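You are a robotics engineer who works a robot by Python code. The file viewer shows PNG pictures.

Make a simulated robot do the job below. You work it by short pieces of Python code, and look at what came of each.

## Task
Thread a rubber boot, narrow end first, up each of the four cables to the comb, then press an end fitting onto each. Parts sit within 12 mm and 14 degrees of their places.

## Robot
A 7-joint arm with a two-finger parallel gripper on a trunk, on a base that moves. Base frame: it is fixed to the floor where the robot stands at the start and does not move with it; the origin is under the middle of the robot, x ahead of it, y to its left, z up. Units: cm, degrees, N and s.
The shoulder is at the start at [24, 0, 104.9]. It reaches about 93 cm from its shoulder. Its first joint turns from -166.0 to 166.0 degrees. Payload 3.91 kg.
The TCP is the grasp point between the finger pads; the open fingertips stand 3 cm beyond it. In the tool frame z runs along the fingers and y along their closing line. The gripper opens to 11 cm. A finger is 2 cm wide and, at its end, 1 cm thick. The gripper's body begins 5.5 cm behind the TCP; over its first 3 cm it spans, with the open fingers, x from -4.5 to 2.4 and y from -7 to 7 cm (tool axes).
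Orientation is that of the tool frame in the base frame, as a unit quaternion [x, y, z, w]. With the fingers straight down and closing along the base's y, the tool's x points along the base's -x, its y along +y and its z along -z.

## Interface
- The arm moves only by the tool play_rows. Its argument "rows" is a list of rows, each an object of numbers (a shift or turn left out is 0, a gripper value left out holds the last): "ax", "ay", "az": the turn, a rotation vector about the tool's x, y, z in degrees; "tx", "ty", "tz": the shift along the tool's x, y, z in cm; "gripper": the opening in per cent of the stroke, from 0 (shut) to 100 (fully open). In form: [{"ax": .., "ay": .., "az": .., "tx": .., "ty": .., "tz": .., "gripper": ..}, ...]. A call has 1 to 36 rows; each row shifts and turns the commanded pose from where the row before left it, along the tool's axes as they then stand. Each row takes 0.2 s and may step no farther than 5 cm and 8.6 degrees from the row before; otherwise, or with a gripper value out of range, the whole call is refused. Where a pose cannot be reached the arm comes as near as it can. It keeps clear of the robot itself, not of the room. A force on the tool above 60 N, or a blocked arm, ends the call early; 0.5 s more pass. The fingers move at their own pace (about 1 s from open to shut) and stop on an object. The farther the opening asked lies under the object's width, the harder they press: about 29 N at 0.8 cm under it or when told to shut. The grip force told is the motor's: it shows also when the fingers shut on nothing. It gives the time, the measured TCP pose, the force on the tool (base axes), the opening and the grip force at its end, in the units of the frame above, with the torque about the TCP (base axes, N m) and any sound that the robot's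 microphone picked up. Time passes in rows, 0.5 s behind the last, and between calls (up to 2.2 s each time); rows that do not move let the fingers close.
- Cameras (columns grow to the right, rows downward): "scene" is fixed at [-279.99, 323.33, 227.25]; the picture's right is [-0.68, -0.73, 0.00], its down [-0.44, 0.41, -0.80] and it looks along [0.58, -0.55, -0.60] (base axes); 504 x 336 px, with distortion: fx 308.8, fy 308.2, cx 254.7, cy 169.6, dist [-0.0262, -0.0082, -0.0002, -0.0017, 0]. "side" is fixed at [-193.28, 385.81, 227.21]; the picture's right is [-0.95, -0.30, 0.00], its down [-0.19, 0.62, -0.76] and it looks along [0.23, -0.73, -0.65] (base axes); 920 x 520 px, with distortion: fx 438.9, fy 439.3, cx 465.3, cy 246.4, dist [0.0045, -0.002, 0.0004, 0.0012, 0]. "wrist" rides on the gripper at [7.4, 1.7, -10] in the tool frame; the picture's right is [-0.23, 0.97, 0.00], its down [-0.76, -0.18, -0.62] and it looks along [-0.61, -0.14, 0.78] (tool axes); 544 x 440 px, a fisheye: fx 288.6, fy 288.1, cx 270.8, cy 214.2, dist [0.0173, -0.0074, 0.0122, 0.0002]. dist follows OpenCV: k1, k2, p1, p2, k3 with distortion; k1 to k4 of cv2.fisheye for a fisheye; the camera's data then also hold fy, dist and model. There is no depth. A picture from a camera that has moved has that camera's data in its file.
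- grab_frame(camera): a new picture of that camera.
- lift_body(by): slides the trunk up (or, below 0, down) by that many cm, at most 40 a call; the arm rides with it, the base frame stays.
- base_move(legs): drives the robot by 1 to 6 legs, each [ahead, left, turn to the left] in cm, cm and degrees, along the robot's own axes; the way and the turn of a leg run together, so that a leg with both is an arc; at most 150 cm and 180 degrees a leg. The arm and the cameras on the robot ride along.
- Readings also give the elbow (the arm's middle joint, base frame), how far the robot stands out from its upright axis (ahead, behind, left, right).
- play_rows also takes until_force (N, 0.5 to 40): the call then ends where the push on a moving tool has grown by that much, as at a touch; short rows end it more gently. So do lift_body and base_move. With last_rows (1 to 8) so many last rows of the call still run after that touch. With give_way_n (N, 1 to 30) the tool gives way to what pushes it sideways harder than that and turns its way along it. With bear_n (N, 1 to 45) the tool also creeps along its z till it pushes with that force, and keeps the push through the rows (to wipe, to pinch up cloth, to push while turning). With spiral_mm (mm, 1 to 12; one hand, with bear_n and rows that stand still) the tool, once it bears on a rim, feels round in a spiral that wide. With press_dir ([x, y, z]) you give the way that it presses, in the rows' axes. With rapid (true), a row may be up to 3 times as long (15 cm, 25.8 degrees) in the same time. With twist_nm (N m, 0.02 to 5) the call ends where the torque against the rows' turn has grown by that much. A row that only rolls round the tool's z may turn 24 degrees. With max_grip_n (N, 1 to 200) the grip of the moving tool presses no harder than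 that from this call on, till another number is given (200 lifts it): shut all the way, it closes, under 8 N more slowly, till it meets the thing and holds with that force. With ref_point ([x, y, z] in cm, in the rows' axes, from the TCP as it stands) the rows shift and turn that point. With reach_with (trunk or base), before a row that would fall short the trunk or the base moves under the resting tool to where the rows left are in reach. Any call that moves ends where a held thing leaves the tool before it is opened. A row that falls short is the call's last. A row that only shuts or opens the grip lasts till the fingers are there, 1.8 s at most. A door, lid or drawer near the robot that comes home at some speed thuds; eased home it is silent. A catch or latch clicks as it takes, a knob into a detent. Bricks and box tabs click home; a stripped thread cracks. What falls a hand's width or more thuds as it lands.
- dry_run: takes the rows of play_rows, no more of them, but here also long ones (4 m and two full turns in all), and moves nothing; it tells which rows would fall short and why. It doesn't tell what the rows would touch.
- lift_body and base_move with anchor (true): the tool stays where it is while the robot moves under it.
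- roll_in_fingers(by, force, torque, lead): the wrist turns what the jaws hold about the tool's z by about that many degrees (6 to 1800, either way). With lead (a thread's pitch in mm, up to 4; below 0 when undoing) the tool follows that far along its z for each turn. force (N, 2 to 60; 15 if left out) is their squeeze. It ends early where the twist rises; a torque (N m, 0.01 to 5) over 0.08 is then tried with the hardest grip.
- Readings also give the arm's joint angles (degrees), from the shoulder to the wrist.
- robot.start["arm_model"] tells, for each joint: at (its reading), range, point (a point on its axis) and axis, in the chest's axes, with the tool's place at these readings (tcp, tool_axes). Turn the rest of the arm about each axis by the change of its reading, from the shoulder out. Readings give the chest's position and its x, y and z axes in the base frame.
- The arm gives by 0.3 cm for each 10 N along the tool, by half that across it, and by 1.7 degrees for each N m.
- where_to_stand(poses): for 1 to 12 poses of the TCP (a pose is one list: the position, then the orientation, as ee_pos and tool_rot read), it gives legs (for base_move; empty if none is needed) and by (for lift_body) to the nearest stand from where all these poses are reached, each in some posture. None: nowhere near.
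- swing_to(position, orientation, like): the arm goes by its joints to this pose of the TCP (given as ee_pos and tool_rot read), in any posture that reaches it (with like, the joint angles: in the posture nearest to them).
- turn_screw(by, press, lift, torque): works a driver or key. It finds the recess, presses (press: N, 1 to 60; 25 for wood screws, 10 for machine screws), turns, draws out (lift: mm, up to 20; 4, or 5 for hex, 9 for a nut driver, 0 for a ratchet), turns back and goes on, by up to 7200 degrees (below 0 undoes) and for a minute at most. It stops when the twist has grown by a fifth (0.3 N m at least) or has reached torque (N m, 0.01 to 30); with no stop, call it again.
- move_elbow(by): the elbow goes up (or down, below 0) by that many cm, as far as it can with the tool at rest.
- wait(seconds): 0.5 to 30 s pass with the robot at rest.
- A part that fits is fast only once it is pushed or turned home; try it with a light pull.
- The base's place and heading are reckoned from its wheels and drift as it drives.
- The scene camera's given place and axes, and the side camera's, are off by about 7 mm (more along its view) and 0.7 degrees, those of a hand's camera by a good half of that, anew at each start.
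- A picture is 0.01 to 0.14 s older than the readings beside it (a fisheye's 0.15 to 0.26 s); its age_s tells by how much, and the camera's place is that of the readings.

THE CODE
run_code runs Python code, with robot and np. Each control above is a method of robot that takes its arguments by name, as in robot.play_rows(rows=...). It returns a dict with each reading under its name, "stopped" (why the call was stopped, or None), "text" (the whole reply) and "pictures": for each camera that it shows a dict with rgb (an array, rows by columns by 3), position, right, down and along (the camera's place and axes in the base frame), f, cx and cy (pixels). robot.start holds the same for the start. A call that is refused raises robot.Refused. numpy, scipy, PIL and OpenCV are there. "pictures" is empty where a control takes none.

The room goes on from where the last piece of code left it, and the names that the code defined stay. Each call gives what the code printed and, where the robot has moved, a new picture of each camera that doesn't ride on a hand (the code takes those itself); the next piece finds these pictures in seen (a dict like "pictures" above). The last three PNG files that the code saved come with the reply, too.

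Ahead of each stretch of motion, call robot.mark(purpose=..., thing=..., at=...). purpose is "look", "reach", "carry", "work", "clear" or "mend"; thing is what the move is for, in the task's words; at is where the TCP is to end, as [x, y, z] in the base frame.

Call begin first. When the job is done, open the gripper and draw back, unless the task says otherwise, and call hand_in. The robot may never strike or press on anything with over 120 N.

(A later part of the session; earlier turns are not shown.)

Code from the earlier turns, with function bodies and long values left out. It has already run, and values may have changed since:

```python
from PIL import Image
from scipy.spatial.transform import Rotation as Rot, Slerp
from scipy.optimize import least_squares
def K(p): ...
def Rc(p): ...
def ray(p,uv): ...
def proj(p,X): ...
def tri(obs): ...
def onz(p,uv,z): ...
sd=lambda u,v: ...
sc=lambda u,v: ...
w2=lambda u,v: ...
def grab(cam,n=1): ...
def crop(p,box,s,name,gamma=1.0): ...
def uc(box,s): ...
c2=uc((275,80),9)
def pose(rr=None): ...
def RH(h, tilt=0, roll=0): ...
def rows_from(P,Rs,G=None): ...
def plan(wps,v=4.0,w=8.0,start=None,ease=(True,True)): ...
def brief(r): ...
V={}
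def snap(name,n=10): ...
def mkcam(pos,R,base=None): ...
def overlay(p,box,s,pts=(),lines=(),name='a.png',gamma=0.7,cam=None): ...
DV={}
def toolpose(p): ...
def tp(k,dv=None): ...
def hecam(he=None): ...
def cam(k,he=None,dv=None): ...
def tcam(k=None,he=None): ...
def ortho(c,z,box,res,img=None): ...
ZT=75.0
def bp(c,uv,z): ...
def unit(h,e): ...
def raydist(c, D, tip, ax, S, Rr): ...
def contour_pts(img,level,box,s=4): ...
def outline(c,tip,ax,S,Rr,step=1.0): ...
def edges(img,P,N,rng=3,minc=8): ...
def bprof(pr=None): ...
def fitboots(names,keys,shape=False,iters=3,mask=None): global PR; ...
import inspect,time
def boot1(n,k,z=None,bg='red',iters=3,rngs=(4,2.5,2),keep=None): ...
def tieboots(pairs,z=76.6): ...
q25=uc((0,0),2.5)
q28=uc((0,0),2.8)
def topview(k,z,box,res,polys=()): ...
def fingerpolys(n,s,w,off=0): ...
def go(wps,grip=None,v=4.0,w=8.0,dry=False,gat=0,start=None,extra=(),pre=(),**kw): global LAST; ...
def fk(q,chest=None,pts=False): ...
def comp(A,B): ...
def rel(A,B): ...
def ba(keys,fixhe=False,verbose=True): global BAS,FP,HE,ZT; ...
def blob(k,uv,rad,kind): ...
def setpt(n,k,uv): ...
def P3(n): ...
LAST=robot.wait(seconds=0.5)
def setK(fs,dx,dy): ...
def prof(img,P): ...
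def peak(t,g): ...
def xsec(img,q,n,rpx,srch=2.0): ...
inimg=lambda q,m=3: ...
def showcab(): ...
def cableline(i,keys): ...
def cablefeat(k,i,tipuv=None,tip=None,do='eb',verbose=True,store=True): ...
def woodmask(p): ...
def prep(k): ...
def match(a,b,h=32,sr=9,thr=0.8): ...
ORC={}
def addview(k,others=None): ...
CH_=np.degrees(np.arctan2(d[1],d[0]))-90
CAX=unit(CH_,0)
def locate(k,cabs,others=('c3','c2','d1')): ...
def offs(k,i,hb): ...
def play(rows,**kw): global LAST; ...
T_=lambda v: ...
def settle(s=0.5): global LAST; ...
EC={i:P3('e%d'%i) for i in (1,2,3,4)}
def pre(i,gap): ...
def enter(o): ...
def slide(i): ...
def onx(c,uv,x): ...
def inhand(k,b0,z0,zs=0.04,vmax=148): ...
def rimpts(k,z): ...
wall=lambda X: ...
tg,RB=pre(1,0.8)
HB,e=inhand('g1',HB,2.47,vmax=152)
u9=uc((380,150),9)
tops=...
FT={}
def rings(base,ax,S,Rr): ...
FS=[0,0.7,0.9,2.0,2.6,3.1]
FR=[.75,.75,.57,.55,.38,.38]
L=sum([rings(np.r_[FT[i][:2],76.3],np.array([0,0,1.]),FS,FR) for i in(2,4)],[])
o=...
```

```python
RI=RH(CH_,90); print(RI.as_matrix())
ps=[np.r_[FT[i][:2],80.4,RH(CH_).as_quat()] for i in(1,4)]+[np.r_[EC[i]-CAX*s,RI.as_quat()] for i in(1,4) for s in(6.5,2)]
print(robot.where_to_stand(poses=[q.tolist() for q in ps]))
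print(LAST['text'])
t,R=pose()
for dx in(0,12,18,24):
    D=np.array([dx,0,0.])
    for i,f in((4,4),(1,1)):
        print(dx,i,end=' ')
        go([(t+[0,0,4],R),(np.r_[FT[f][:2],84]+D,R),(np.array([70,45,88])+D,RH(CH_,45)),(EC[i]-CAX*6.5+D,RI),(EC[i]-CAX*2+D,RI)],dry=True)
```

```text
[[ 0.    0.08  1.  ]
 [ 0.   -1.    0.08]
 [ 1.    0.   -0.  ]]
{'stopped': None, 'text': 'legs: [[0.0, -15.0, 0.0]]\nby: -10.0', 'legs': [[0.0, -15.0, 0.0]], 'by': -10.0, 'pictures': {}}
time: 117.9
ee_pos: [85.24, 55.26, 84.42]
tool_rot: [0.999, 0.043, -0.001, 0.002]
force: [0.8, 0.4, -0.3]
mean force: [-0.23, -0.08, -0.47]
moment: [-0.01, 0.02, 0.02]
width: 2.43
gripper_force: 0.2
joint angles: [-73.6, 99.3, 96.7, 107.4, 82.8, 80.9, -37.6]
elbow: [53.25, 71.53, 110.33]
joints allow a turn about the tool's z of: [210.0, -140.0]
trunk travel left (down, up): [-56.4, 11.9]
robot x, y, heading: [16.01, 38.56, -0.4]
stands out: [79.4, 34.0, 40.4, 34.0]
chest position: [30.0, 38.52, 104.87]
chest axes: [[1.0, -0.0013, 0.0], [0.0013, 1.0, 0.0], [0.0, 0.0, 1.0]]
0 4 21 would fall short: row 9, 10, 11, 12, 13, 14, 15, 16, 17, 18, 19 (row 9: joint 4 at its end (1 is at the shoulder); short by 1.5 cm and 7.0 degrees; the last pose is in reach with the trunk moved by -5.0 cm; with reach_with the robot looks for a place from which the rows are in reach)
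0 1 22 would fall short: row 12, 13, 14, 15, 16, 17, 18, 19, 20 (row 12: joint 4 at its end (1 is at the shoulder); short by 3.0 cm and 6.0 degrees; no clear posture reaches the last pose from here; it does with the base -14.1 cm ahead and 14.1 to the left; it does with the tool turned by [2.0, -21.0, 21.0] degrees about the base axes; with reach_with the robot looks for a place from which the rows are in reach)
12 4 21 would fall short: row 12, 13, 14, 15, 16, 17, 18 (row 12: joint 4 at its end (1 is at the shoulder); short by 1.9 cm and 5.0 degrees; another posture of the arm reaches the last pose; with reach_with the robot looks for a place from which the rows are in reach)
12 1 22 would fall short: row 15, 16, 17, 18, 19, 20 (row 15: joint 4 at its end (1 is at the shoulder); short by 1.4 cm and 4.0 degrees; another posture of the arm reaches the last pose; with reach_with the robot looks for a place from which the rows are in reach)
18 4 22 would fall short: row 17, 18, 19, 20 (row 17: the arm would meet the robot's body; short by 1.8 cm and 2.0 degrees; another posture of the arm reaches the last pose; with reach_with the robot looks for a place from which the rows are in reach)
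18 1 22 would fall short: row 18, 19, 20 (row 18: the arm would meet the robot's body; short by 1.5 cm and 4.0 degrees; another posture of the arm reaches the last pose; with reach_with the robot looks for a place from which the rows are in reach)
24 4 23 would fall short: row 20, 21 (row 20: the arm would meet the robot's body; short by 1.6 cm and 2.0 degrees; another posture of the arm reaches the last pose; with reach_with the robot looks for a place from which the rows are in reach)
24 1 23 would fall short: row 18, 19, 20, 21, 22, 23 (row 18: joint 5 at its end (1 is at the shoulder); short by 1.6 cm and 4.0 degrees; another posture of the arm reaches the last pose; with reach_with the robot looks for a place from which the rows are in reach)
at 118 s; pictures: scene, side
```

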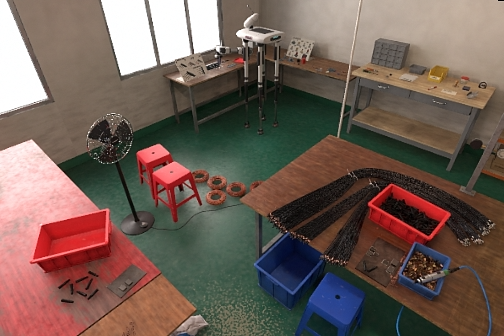

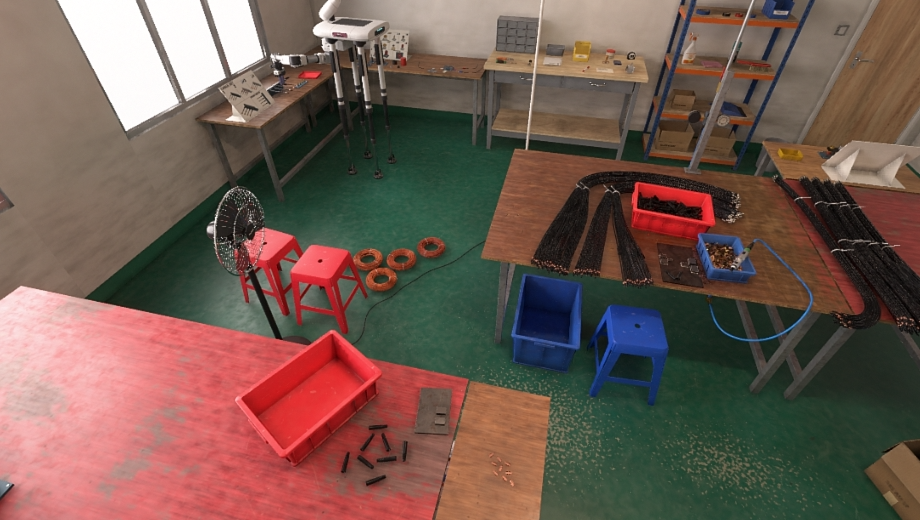

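```python
def dry(wps,v=12,w=22,start=None):
    P,Rs=plan(wps,v,w,start=start,ease=(False,False))
    return robot.dry_run(rows=rows_from(P,Rs))['text']
def dryw(wps):
    p0,R0=pose(); P=np.array([p0]+[q[0] for q in wps]); Rs=Rot.concatenate([R0]+[q[1] for q in wps])
    return robot.dry_run(rows=rows_from(P,Rs))['text']
t,R=pose(); t0=time.time()
for al in(0,25):
  for dx,dy,dz in[(22,8,0),(22,16,0),(22,24,0),(27,10,0),(27,18,0),(22,10,-10),(22,18,-10),(26,5,-10),(26,14,-10)]:
    D=np.array([dx,-dy,-dz]); Rp=RH(CH_,-al); Ri=RH(CH_,90-al)
    wps=[(t+[0,0,4],R),(np.r_[FT[4][:2],86],Rp)]
    for i in(4,3,2,1):
        wps+=[(np.r_[FT[i][:2],80.4]+D,Rp),(np.r_[FT[i][:2],84]+D,Rp),(np.array([67,46,85])+D,RH(CH_,50-al)),(EC[i]-CAX*6.5+D,Ri),(EC[i]-CAX*2+D,Ri),(EC[i]-CAX*7+D,Ri),(np.array([67,46,86])+D,RH(CH_,50-al))]
    print(al,dx,dy,dz,dryw(wps)[:130])
print(time.time()-t0)
```

```text
0 22 8 0 would fall short: row 6, 7, 8, 9, 13, 14, 15, 16, 20, 21, 22, 23, 27, 28, 29, 30 (row 6: joint 5 at its end (1 is at the shoulder)
0 22 16 0 would fall short: row 6, 7, 8, 9, 13, 14, 15, 16, 20, 21, 22, 23, 27, 28, 29, 30 (row 6: joint 2, 5 at its end (1 is at the should
0 22 24 0 would fall short: row 6, 7, 8, 9, 13, 14, 15, 16, 20, 21, 22, 23, 27, 28, 29, 30 (row 6: joint 2, 5 at its end (1 is at the should
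0 27 10 0 would fall short: row 6, 7, 8, 9, 13, 14, 15, 16, 20, 21, 22, 23, 27, 28, 29, 30 (row 6: joint 5 at its end (1 is at the shoulder)
0 27 18 0 would fall short: row 6, 7, 8, 9, 13, 14, 15, 16, 20, 21, 22, 23, 27, 28, 29, 30 (row 6: joint 2, 5 at its end (1 is at the should
0 22 10 -10 would fall short: row 13, 14, 15, 16, 20, 21, 22, 23, 27, 28, 29, 30 (row 13: joint 4, 5 at its end (1 is at the shoulder); short 
0 22 18 -10 would fall short: row 6, 7, 8, 9, 13, 14, 15, 16, 20, 21, 22, 23, 27, 28, 29, 30 (row 6: joint 4, 5 at its end (1 is at the should
0 26 5 -10 would fall short: row 20, 23, 27, 28, 29, 30 (row 20: joint 5 at its end (1 is at the shoulder); short by 7.3 cm and 20.0 degrees;
0 26 14 -10 would fall short: row 6, 7, 8, 9, 13, 14, 15, 16, 20, 21, 22, 23, 27, 28, 29, 30 (row 6: joint 5 at its end (1 is at the shoulder)
25 22 8 0 would fall short: row 27, 28, 29, 30 (row 27: joint 5 at its end (1 is at the shoulder); short by 2.4 cm and 10.0 degrees; another
25 22 16 0 would fall short: row 13, 14, 15, 16, 20, 21, 22, 23, 24, 25, 27, 28, 29 (row 13: joint 5 at its end (1 is at the shoulder); short
25 22 24 0 would fall short: row 6, 7, 8, 9, 10, 13, 14, 15, 16, 17, 18, 20, 21, 22, 24, 25 (row 6: joint 5 at its end (1 is at the shoulder)
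25 27 10 0 would fall short: row 3, 4, 10, 11, 17, 18, 20, 21, 22, 24, 25, 27, 28, 29 (row 3: the arm is stretched; short by 1.9 cm and 0.0 d
25 27 18 0 would fall short: row 3, 4, 10, 11, 13, 14, 15, 16, 17, 18, 20, 21, 22, 24, 25, 26, 27, 28, 29 (row 3: the arm is stretched; short
25 22 10 -10 would fall short: row 20, 22, 27, 29 (row 20: joint 4 at its end (1 is at the shoulder); short by 1.0 cm and 3.0 degrees; another 
25 22 18 -10 would fall short: row 13, 15, 16, 20, 22, 23, 24, 25, 27, 29 (row 13: joint 4 at its end (1 is at the shoulder); short by 4.2 cm a
25 26 5 -10 would fall short: row 3, 4, 10, 11, 17, 18, 24, 25 (row 3: joint 6 at its end (1 is at the shoulder); short by 0.5 cm and 0.0 degr
25 26 14 -10 would fall short: row 3, 4, 10, 11, 17, 18, 24, 25 (row 3: joint 6 at its end (1 is at the shoulder); short by 1.0 cm and 0.0 degr
33.56378889083862
at 118 s; pictures: scene, side
```

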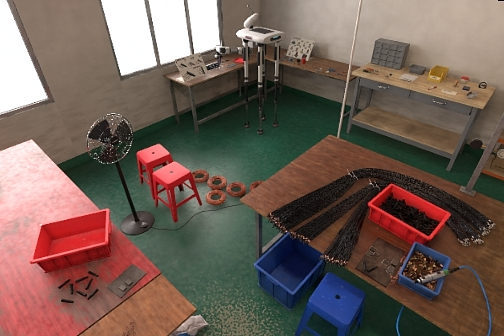

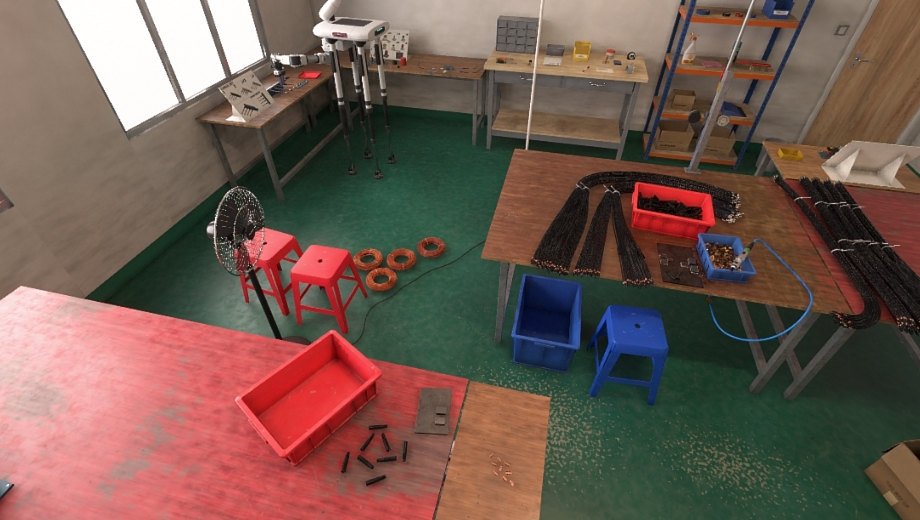

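```python
def trial(al,dx,dy,dz):
    D=np.array([dx,-dy,-dz]); Rp=RH(CH_,-al); Ri=RH(CH_,90-al)
    wps=[(t+[0,0,4],R),(np.r_[FT[4][:2],86],Rp)]
    for i in(4,3,2,1):
        wps+=[(np.r_[FT[i][:2],80.4]+D,Rp),(np.r_[FT[i][:2],84]+D,Rp),(np.array([67,46,85])+D,RH(CH_,50-al)),(EC[i]-CAX*6.5+D,Ri),(EC[i]-CAX*2+D,Ri),(EC[i]-CAX*7+D,Ri),(np.array([67,46,86])+D,RH(CH_,50-al))]
    print(al,dx,dy,dz,dryw(wps)[:150])
for a in[(0,24,0,-10),(0,24,-6,-10),(0,20,-10,-10),(0,24,-6,-14),(0,24,-10,0),(0,14,-15,-10),(15,22,0,-10),(15,22,-6,-5),(15,22,-8,0),(25,20,0,0),(25,18,-6,0),(25,20,0,-8),(35,17,0,0)]: trial(*a)
```

```text
0 24 0 -10 would fall short: row 6, 8, 13, 15 (row 6: the arm would meet the robot's body; short by 1.5 cm and 2.0 degrees; another posture of the arm reaches th
0 24 -6 -10 would fall short: row 15, 22 (row 15: the arm would meet the robot's body; short by 0.6 cm and 0.0 degrees; another posture of the arm reaches the las
0 20 -10 -10 would fall short: row 6, 8, 9, 13, 27 (row 6: the arm would meet the robot's body; short by 3.5 cm and 5.0 degrees; another posture of the arm reaches
0 24 -6 -14 every row is in reach
0 24 -10 0 would fall short: row 16, 20, 23 (row 16: the arm would meet the robot's body; short by 4.2 cm and 8.0 degrees; another posture of the arm reaches the
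0 14 -15 -10 would fall short: row 6, 20, 27 (row 6: the arm would meet the robot's body; short by 14.2 cm and 21.0 degrees; another posture of the arm reaches the
15 22 0 -10 would fall short: row 8 (row 8: the arm would meet the robot's body; short by 0.8 cm and 0.0 degrees; another posture of the arm reaches the last pose
15 22 -6 -5 every row is in reach
15 22 -8 0 would fall short: row 20, 22, 27, 29 (row 20: the arm would meet the robot's body; short by 0.9 cm and 2.0 degrees; another posture of the arm reaches
25 20 0 0 would fall short: row 27, 29 (row 27: the arm would meet the robot's body; short by 0.3 cm and 2.0 degrees; another posture of the arm reaches the las
25 18 -6 0 would fall short: row 8, 13, 15, 20, 22, 27, 29 (row 8: the arm would meet the robot's body; short by 0.6 cm and 0.0 degrees; another posture of the a
25 20 0 -8 would fall short: row 8 (row 8: the arm would meet the robot's body; short by 0.5 cm and 0.0 degrees; another posture of the arm reaches the last pose
35 17 0 0 every row is in reach
at 118 s; pictures: scene, side
```

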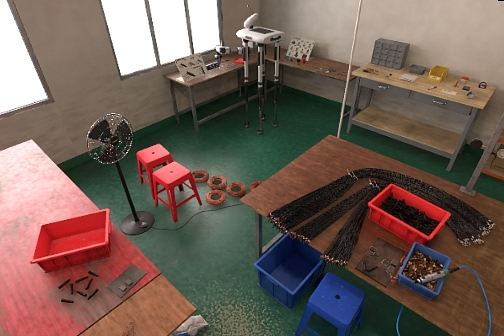

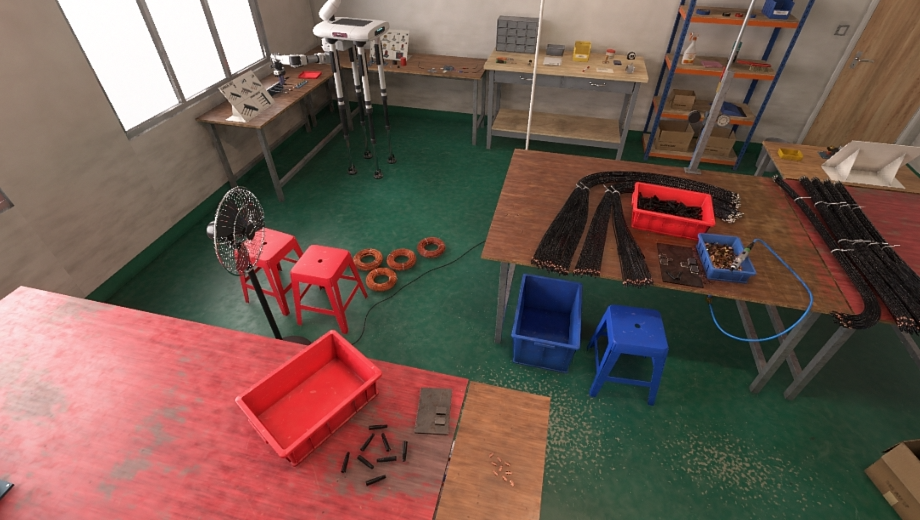

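```python
for a in[(0,27,-6,-14),(0,27,-3,-14),(0,26,-6,-17),(0,27,-8,-12),(0,29,-5,-14)]: trial(*a)
```

```text
0 27 -6 -14 every row is in reach
0 27 -3 -14 every row is in reach
0 26 -6 -17 every row is in reach
0 27 -8 -12 every row is in reach
0 29 -5 -14 every row is in reach
at 118 s; pictures: scene, side
```

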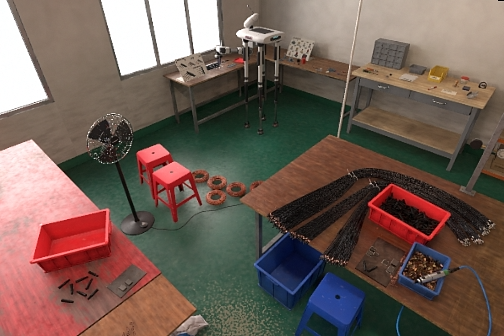

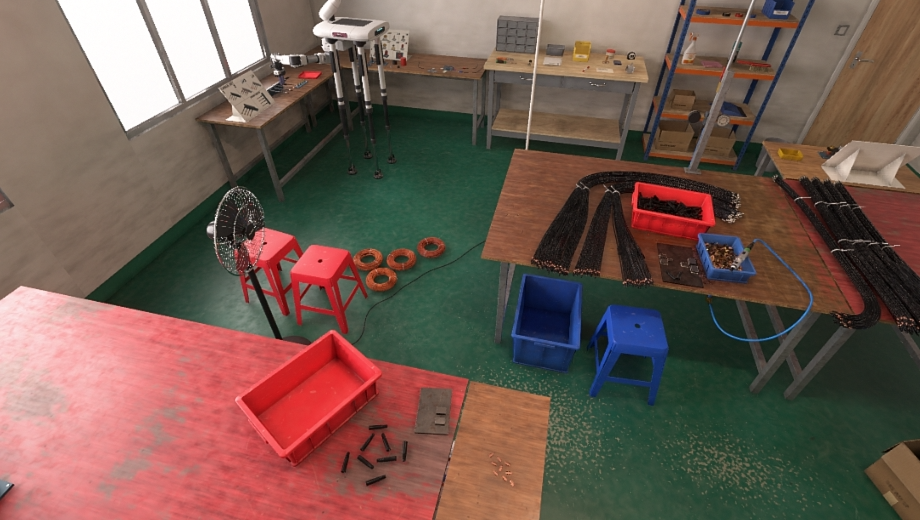

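```python
t,R=pose(); XO=0.3
g=np.r_[FT[4][:2],85.5]-CAX*XO
robot.mark(purpose='reach',thing='end fitting',at=[g[0],g[1],80.4])
go([(t+[-0.2,-0.1,2.6],RH(CH_)),([83,51,87.6],RH(CH_)),(g,RH(CH_))],v=3,extra=[{}]*2)
snap('h0',10)
LAST=robot.base_move(legs=[[-27,-5,0]],anchor=True); brief(LAST)
if not LAST['stopped']:
    LAST=robot.lift_body(by=-14,anchor=True); brief(LAST)
print(LAST['text'])
snap('h1',16)
Image.fromarray(np.vstack([crop(V[k],(0,30,544,260),2.5,None,0.7) for k in('h0','h1')])).save('a.png')
```

```text
t 120.0 pos [77.84 43.21 85.51] h 4.36 z [0.002, 0.006, -1.0] F [-0.8, -0.2, 0.9] M [-0.02, 0.01, 0.03] w 2.43 gf 0.2 stop None
   > mean force: [0.04, 0.36, -0.11]
   > joints allow a turn about the tool's z of: [230.0, -110.0]
t 126.0 pos [78.27 43.09 85.47] h 4.24 z [0.002, 0.006, -1.0] F [-0.5, -0.4, -0.8] M [-0.01, -0.02, 0.02] w 2.43 gf 0.1 stop None
t 128.6 pos [78.18 43.01 85.51] h 4.24 z [0.004, 0.006, -1.0] F [0.9, -1.3, -0.2] M [0.01, 0.02, 0.03] w 2.43 gf 0.1 stop None
time: 128.6
ee_pos: [78.18, 43.01, 85.51]
tool_rot: [0.999, 0.037, 0.002, -0.003]
force: [0.9, -1.3, -0.2]
moment: [0.01, 0.02, 0.03]
width: 2.43
gripper_force: 0.1
joint angles: [-36.7, 106.2, 93.2, 54.7, 75.1, 96.6, -22.9]
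elbow: [43.18, 50.85, 100.9]
trunk travel left (down, up): [-42.4, 25.9]
robot x, y, heading: [-10.67, 33.17, -0.2]
stands out: [98.9, 34.0, 34.0, 34.0]
chest position: [3.29, 33.33, 91.09]
chest axes: [[1.0, -0.0034, 0.0001], [0.0034, 1.0, 0.0], [-0.0001, 0.0, 1.0]]
at 129 s; pictures: scene, side, a.png
```

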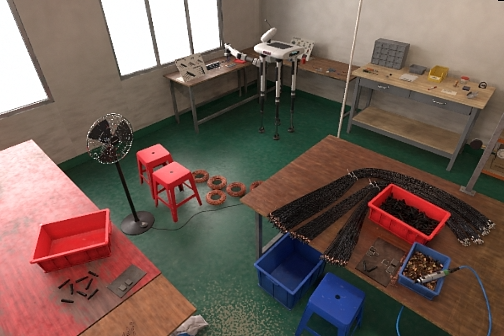

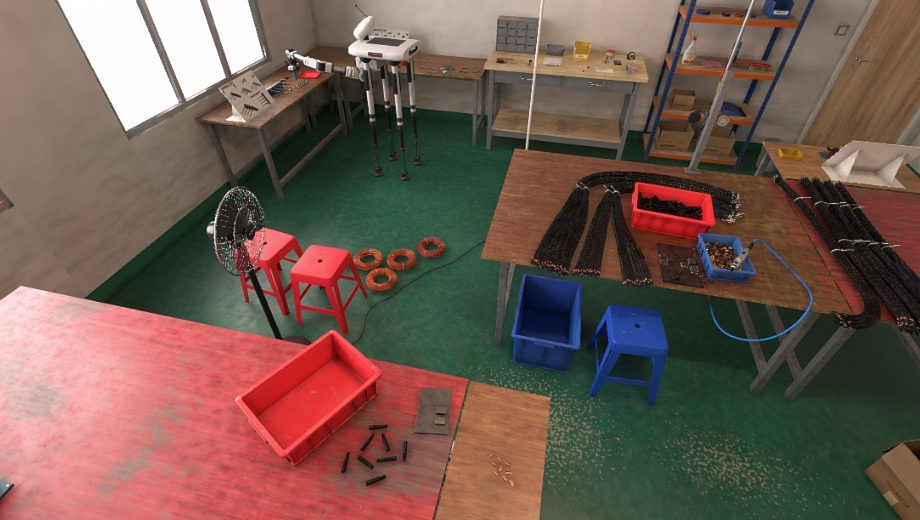

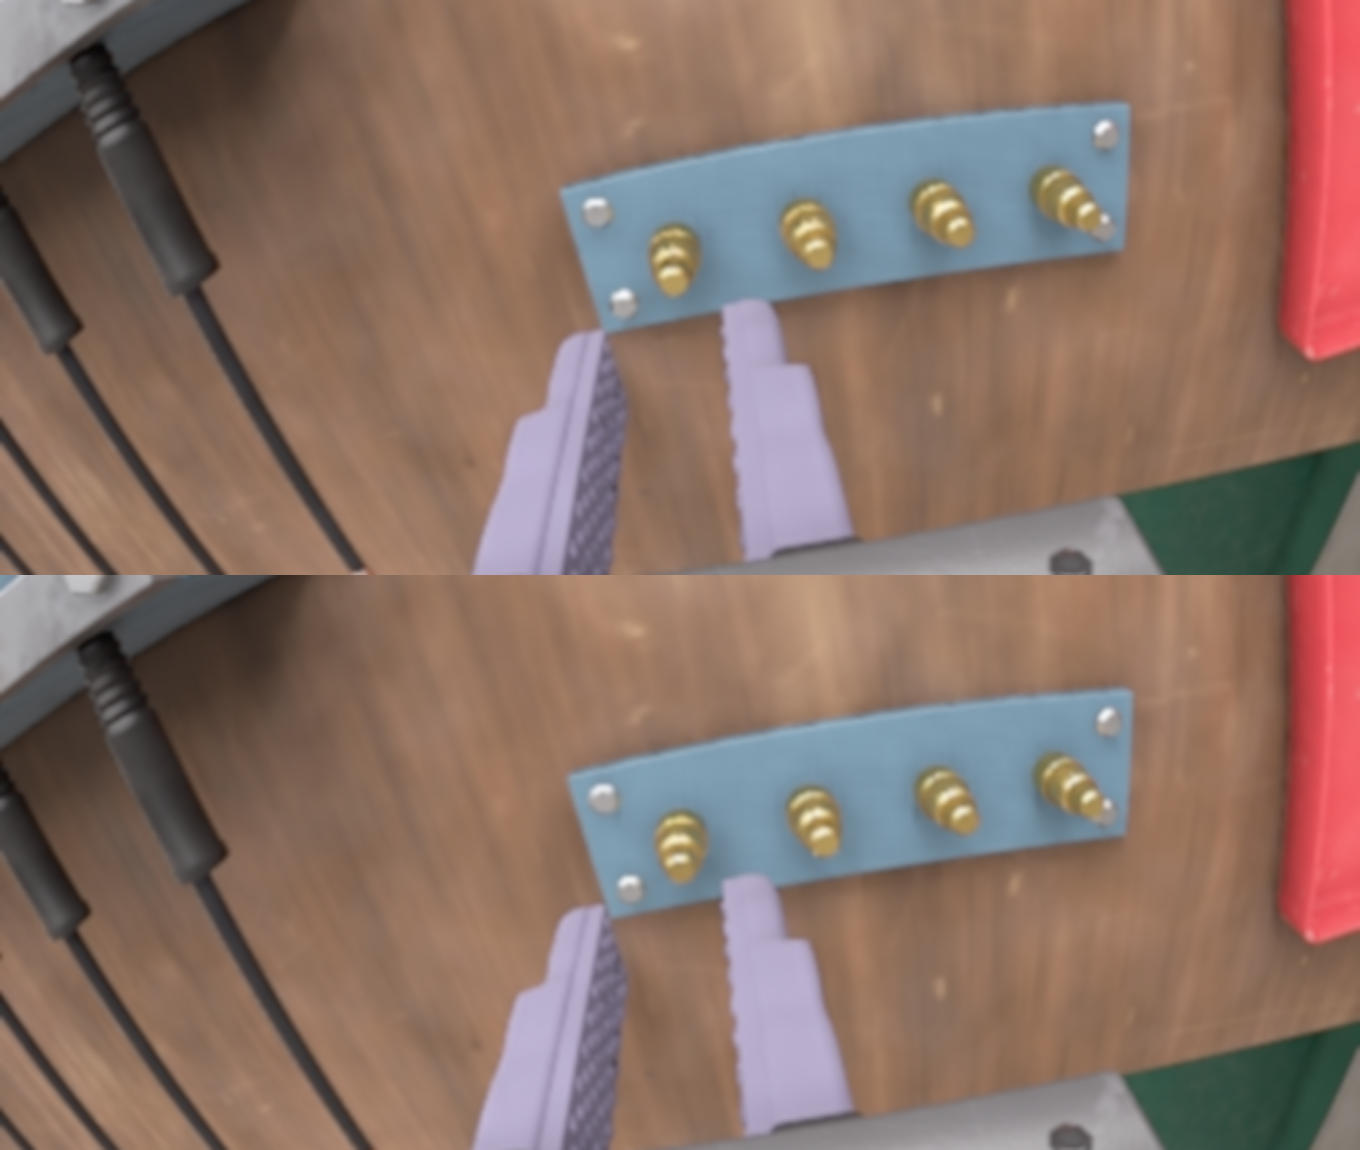

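```python
addview('h0',['w2','c1','c2','t1','g4','d7']); ba(['h0'],fixhe=True)
SIGP=np.array([.25,.25,.15,.15,.15,.35])
addview('h1',['w2','c1','c2','h0']); ba(['h1'],fixhe=True)
# s runs from the mouth backward
FPR=np.array([0.72,0.6,0.57,1.75,0.33,0.40,2.75]); FZ=76.45
def fprof(p=None):
    rc,hc,rb,hb,rn,rt,L=FPR if p is None else p
    return np.array([0,hc,hc+.18,hb,hb+.2,L-.55,L-.4,L-.12,L]),np.array([rc,rc,rb,rb,rn,rn,rt,rt,rt-.1])
FB={i:np.r_[FT[i][:2],FZ] for i in FT}; DN=np.array([0,0,-1.])
def raydist2(c,D,tip,ax,S,Rr):
    o=c['position']-tip; a=-ax; t0=-(D@(o-a*S[-1]/2))
    T=t0[:,None]+np.linspace(-2,2,201)[None,:]; X=o+D[:,None,:]*T[...,None]
    s=X@a; rho=np.linalg.norm(X-s[...,None]*a,axis=2)
    return np.maximum(rho-np.interp(s,S,Rr),np.maximum(S[0]-s,s-S[-1])).min(1)/t0*288
raydist1=raydist; raydist=raydist2
def fitfit(ids,keys,shape=True):
    global FPR,FZ
    for rng in(3,2):
        E={}
        for i in ids:
            for k in keys:
                c=cam(k); P,N=outline(c,FB[i],DN,*fprof())
                if len(P)<10: continue
                im=V[k]['rgb'].astype(float); Q,ok=edges(im[...,2]-0.5*im[...,0],P,N,rng=rng,minc=10)
                ok&=prof(im[...,2],Q+N*3)>prof(im[...,0],Q+N*3)*1.25
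                if ok.sum()>10: E[i,k]=(c,ray(c,Q[ok]))
        n=len(ids); x0=np.r_[np.concatenate([FB[i][:2] for i in ids]),FZ,FPR]
        def res(x):
            return np.concatenate([raydist(c,D,np.r_[x[2*ids.index(i):][:2],x[2*n]],DN,*fprof(x[2*n+1:])) for (i,k),(c,D) in E.items()]+[(x[2*n:]-x0[2*n:])/(0.2 if shape else 0.002)])
        s=least_squares(lambda d:res(x0+d-1),np.ones(len(x0)),loss='soft_l1',f_scale=0.4,diff_step=1e-2,max_nfev=10); x=x0+s.x-1
        FZ=x[2*n];FPR=x[2*n+1:]
        for j,i in enumerate(ids): FB[i]=np.r_[x[2*j:2*j+2],FZ]
    print(np.sqrt((s.fun**2).mean()),FPR,FB)
fitfit([1,2,3,4],['c1','g4','h0','h1','t7'])
L=sum([rings(FB[i],-DN,*[q[[0,1,3,6,8]] for q in fprof()]) for i in(2,4)],[])
overlay(V['h1'],np.array((240,85,460,165)),7,lines=L,cam=cam('h1'),name='a.png');
```

```text
h0 {'w2': 116, 'c1': 89, 'c2': 22, 't1': 37, 'g4': 45, 'd7': 95}
rms [0.19, 0.3, 0.0, 0.0]
h0 [-0.01  0.03 -0.02  0.08 -0.03  0.04]
last sd [0.01 0.01 0.01 0.02 0.05 0.02]
h1 {'w2': 109, 'c1': 108, 'c2': 24, 'h0': 185}
rms [0.35, 0.27, 0.0, 0.0]
h1 [ 0.03  0.29 -0.06 -0.01  0.06  0.15]
last sd [0.01 0.01 0.   0.01 0.04 0.02]
0.23280510936001428 [0.73 0.86 0.6  1.71 0.5  0.39 2.69] {1: array([78.99, 31.87, 76.55]), 2: array([78.69, 35.66, 76.55]), 3: array([78.38, 39.47, 76.55]), 4: array([78.09, 43.27, 76.55])}
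at 129 s; pictures: a.png
```

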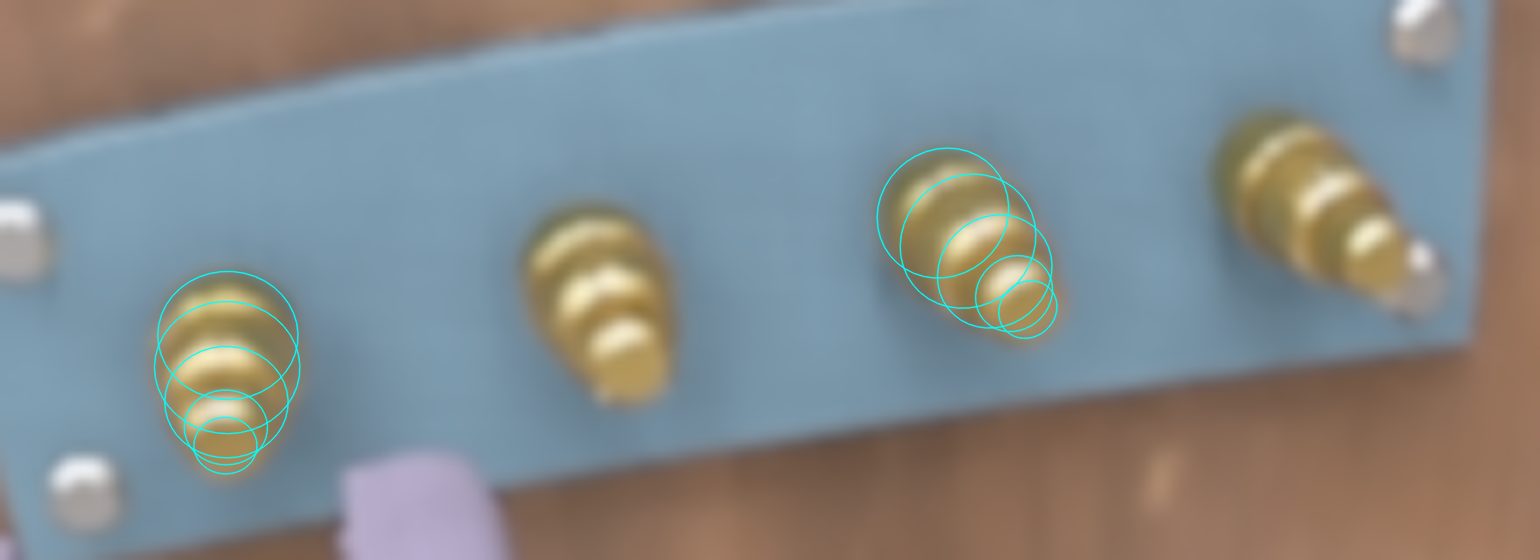

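```python
def pickfit(i,k0,k1):
    g=np.r_[FB[i][:2],80.3]-CAX*XO
    robot.mark(purpose='reach',thing='end fitting',at=g.tolist())
    t,R=tp(k0); way=[(g,RH(CH_))]
    if t[2]>83.2: way=[(g+[0,0,2.3],RH(CH_))]+way
    go(way,v=1.0,start=tp(k0),until_force=4)
    if LAST['stopped']: return
    snap(k1+'o',8)
    play([{'gripper':0},{'gripper':0},{},{}],max_grip_n=200)
    snap(k1,16); addview(k1,['h0','h1','c1','g4']); ba([k1],fixhe=True); t,R=tp(k1)
    print('tcp',t,'mouth in tool',R.inv().apply(FB[i]-t),np.round(R.inv().apply(DN),3).tolist())
    return R.inv().apply(FB[i]-t),R.inv().apply(DN)
HF,HA=pickfit(4,'h1','h2')
def showfit(k,box=(215,110,325,220),s=6):
    return overlay(V[k],np.array(box),s,lines=rings(HF,-HA,*[q[[0,3,8]] for q in fprof()]),cam=tcam(),name=None)
Image.fromarray(np.hstack([showfit('h2o'),showfit('h2')])).save('a.png')
```

```text
t 131.2 pos [77.77 42.99 80.35] h 4.36 z [-0.004, -0.002, -1.0] F [-0.1, -0.1, 0.2] M [0.02, -0.01, -0.01] w 2.43 gf 0.0 stop None
   > joints allow a turn about the tool's z of: [190.0, -150.0]
t 132.3 pos [77.64 42.8  80.26] h 4.36 z [-0.004, -0.002, -1.0] F [0.6, -0.1, -0.1] M [0.03, -0.03, -0.01] w 1.37 gf 29.4 stop None
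   > mean force: [0.06, 0.02, 0.03]
   > joints allow a turn about the tool's z of: [190.0, -150.0]
h2 {'h0': 119, 'h1': 117, 'c1': 78, 'g4': 47}
rms [0.39, 0.27, 0.0, 0.0]
h2 [-0.02  0.35 -0.03  0.07 -0.04  0.08]
last sd [0.01 0.   0.   0.02 0.04 0.02]
tcp [77.71 43.21 80.28] mouth in tool [ 0.39 -0.04  3.73] [0.003, -0.001, 1.0]
at 132 s; pictures: scene, side, a.png
```

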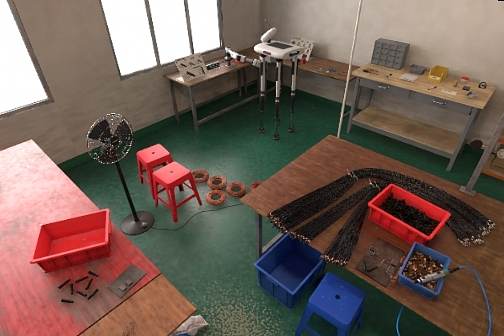

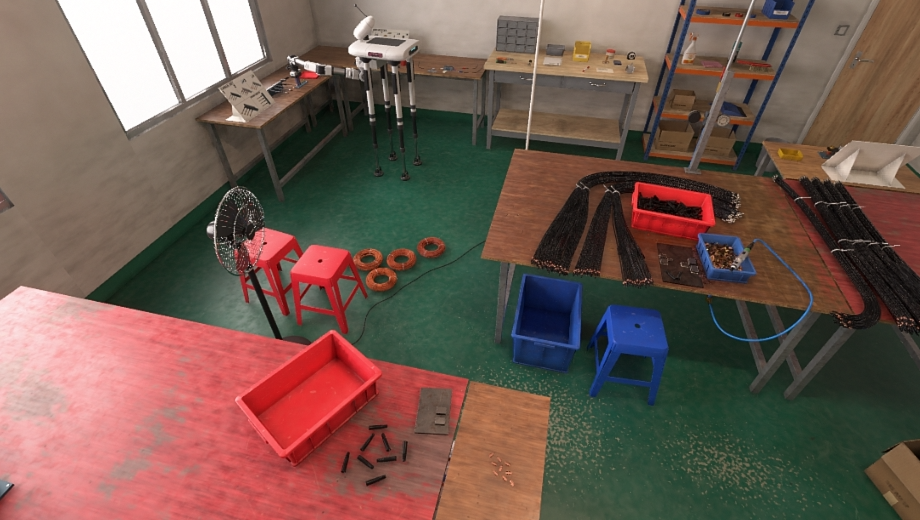

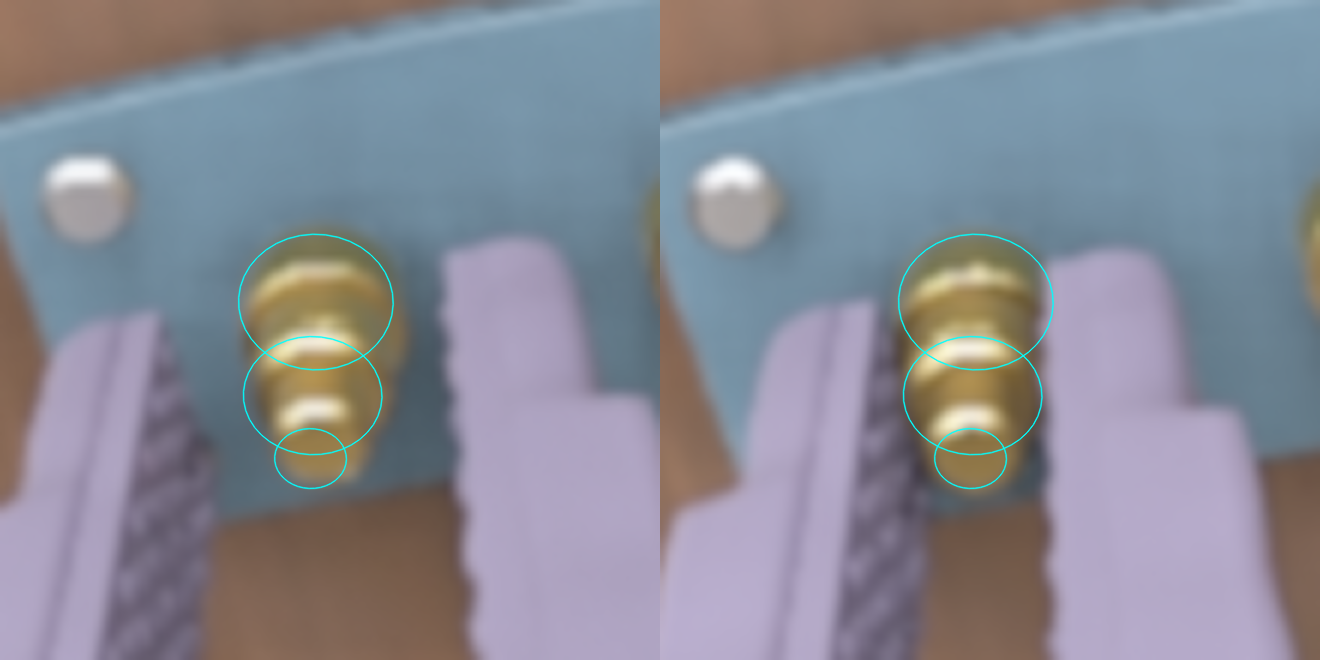

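```python
EC0=dict(EC); EC={4:np.array([66.82,72.17,81.95]),3:np.array([67.29,66.18,81.91]),2:onz(cam('g1'),cablefeat('g1',2,q25(338,355),store=False)['e'],81.92),1:EC0[1]+[0,0.1,0]}; print(EC)
def pref(i,gap): return EC[i]-CAX*gap-RI.apply(HF)
t,R=tp('h2'); tg=pref(4,2.4)
way=[(t+[0,0,3.6],R),([68,49,86.6],RH(CH_,40)),([61,61,84.8],RH(CH_,76))]
go(way+[(tg,RI),(tg+CAX*5,RI)],dry=True)
robot.mark(purpose='carry',thing='end fitting',at=tg.tolist())
go(way,start=tp('h2'),v=3,extra=[{}]*3)
snap('i0',12); print(LAST['joint angles'],LAST['elbow'])
crop(V['i0'],(0,0,544,300),2.8,'a.png',0.7)
Image.fromarray(np.hstack([showfit('h2',s=4),showfit('i0',s=4)])).save('b.png')
```

```text
g1 2 dia 0.622 [0.27 1.32] {'e': -0.04, 'b': 2.88}
{4: array([66.82, 72.17, 81.95]), 3: array([67.29, 66.18, 81.91]), 2: array([67.75, 60.16, 81.92]), 1: array([68.26, 53.99, 81.93])}
17 every row is in reach
t 135.6 pos [60.92 60.55 84.84] h 4.30 z [0.968, 0.078, -0.24] F [-0.3, 0.4, -0.8] M [0.0, 0.0, -0.01] w 1.37 gf 29.1 stop None
   > mean force: [-0.43, -0.06, 0.05]
   > joints allow a turn about the tool's z of: [250.0, -180.0]
[-107.0, 82.7, 88.4, 127.9, 146.8, 31.8, -53.8] [6.55, 68.53, 86.26]
at 136 s; pictures: scene, side, a.png, b.png
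```

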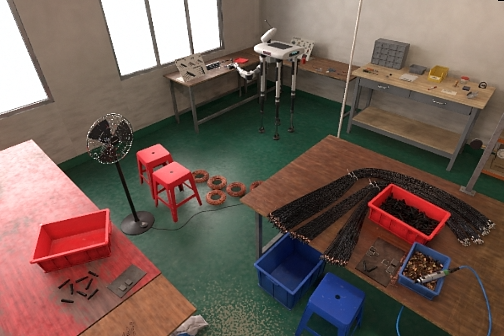

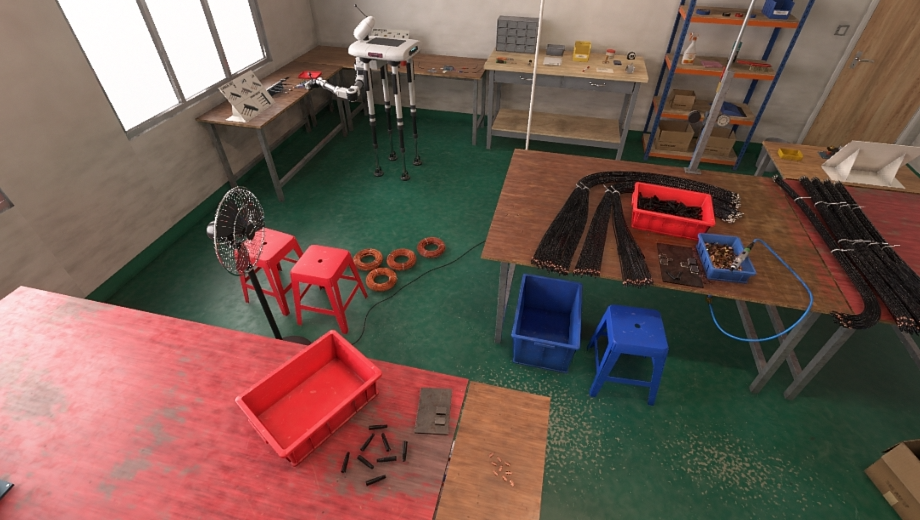

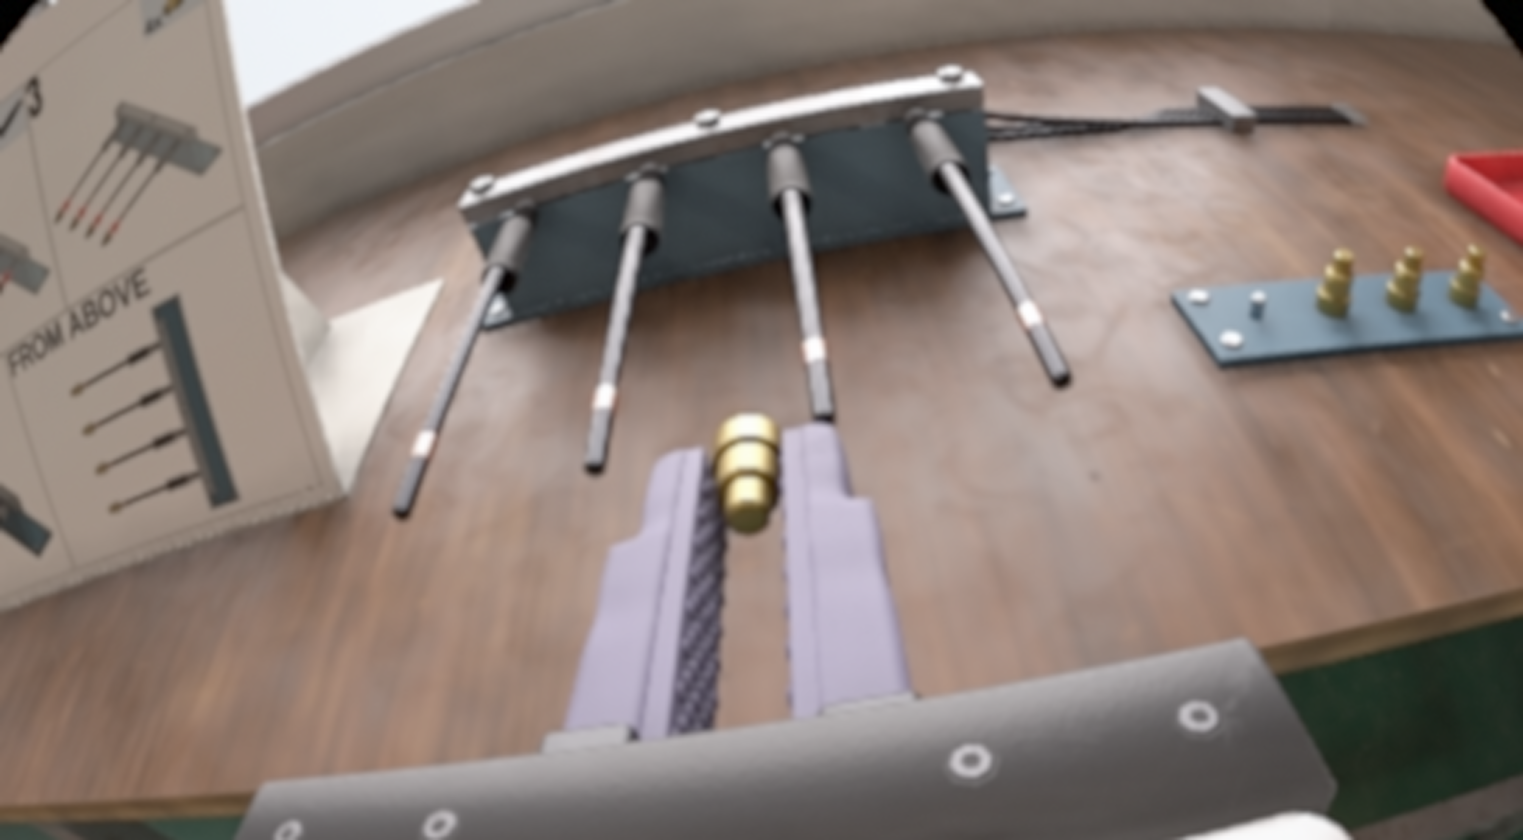

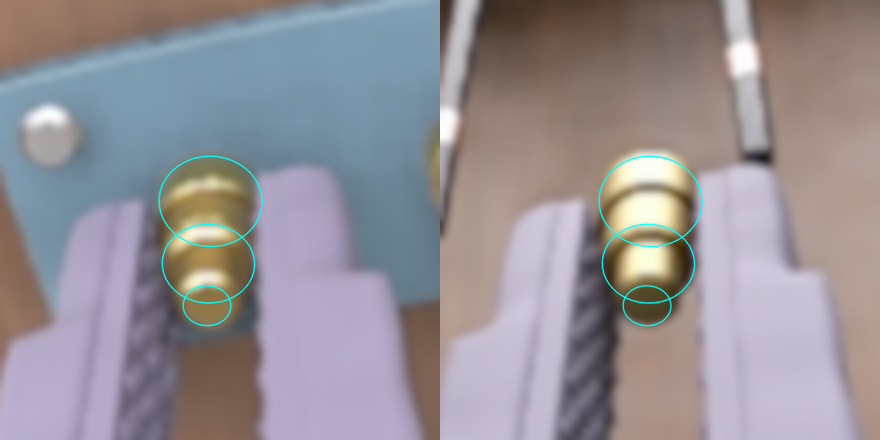

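```python
OFF=np.array([0.0,0.32,-0.04,0,0,0.1])
def locf(k,others=('c2','f1','g1','e1','h0','d7','c1','c3')):
    DV[k]=OFF.copy()
    for it in range(2):
        prep(k); ORC[k]=dict(cam(k),zt=ZT); n={o:match(o,k,thr=0.75) for o in others if o!=k}
        ba([k],fixhe=True,verbose=it==1)
    print(n)
locf('i0')
def endrings(i): return rings(EC[i],CAX,[0,2.3,3.3],[.3,.34,.34])
def showends(k,ids,s=10,h=16):
    c=cam(k); A=[]
    for i in ids:
        q=np.round(proj(c,EC[i])).astype(int); q[0]=np.clip(q[0],h,544-h)
        A.append(overlay(V[k],np.array((q[0]-h,q[1]-36,q[0]+h,q[1]+12)),s,lines=endrings(i),cam=c,name=None))
    return np.hstack(A)
Image.fromarray(showends('i0',[4,3,2,1])).save('a.png')
go([(tg+[0,-3,0.7],RH(CH_,87)),(tg,RI)],start=tp('i0'),v=3,extra=[{}]*5)
snap('i1',12); locf('i1',('c2','f1','g1','e1','d7','c3','d1','i0')); print(LAST['joint angles'],LAST['elbow'])
crop(V['i1'],(0,0,544,260),2.5,'b.png',0.7)
Image.fromarray(showends('i1',[4,3,2,1])).save('c.png')
```

```text
rms [0.46, 0.31, 0.0, 0.0]
i0 [-0.01  0.42 -0.08 -0.01 -0.    0.03]
last sd [0.02 0.02 0.01 0.03 0.09 0.04]
{'c2': 4, 'f1': 54, 'g1': 41, 'e1': 43, 'h0': 17, 'd7': 47, 'c1': 29, 'c3': 43}
t 137.9 pos [60.98 71.31 81.63] h -42.61 z [0.997, 0.083, -0.004] F [0.3, 0.3, -0.4] M [0.01, 0.01, 0.0] w 1.37 gf 29.0 stop None
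   > mean force: [-0.13, 0.14, -0.19]
   > joints allow a turn about the tool's z of: [230.0, -200.0]
rms [0.44, 0.29, 0.0, 0.0]
i1 [-0.09  0.33 -0.13 -0.07 -0.02  0.08]
last sd [0.02 0.03 0.01 0.06 0.12 0.09]
{'c2': 12, 'f1': 22, 'g1': 12, 'e1': 27, 'd7': 19, 'c3': 24, 'd1': 16, 'i0': 17}
[-111.0, 69.4, 90.0, 111.8, 139.4, 8.8, -29.8] [4.68, 66.01, 77.92]
at 138 s; pictures: scene, side, a.png, b.png, c.png
```

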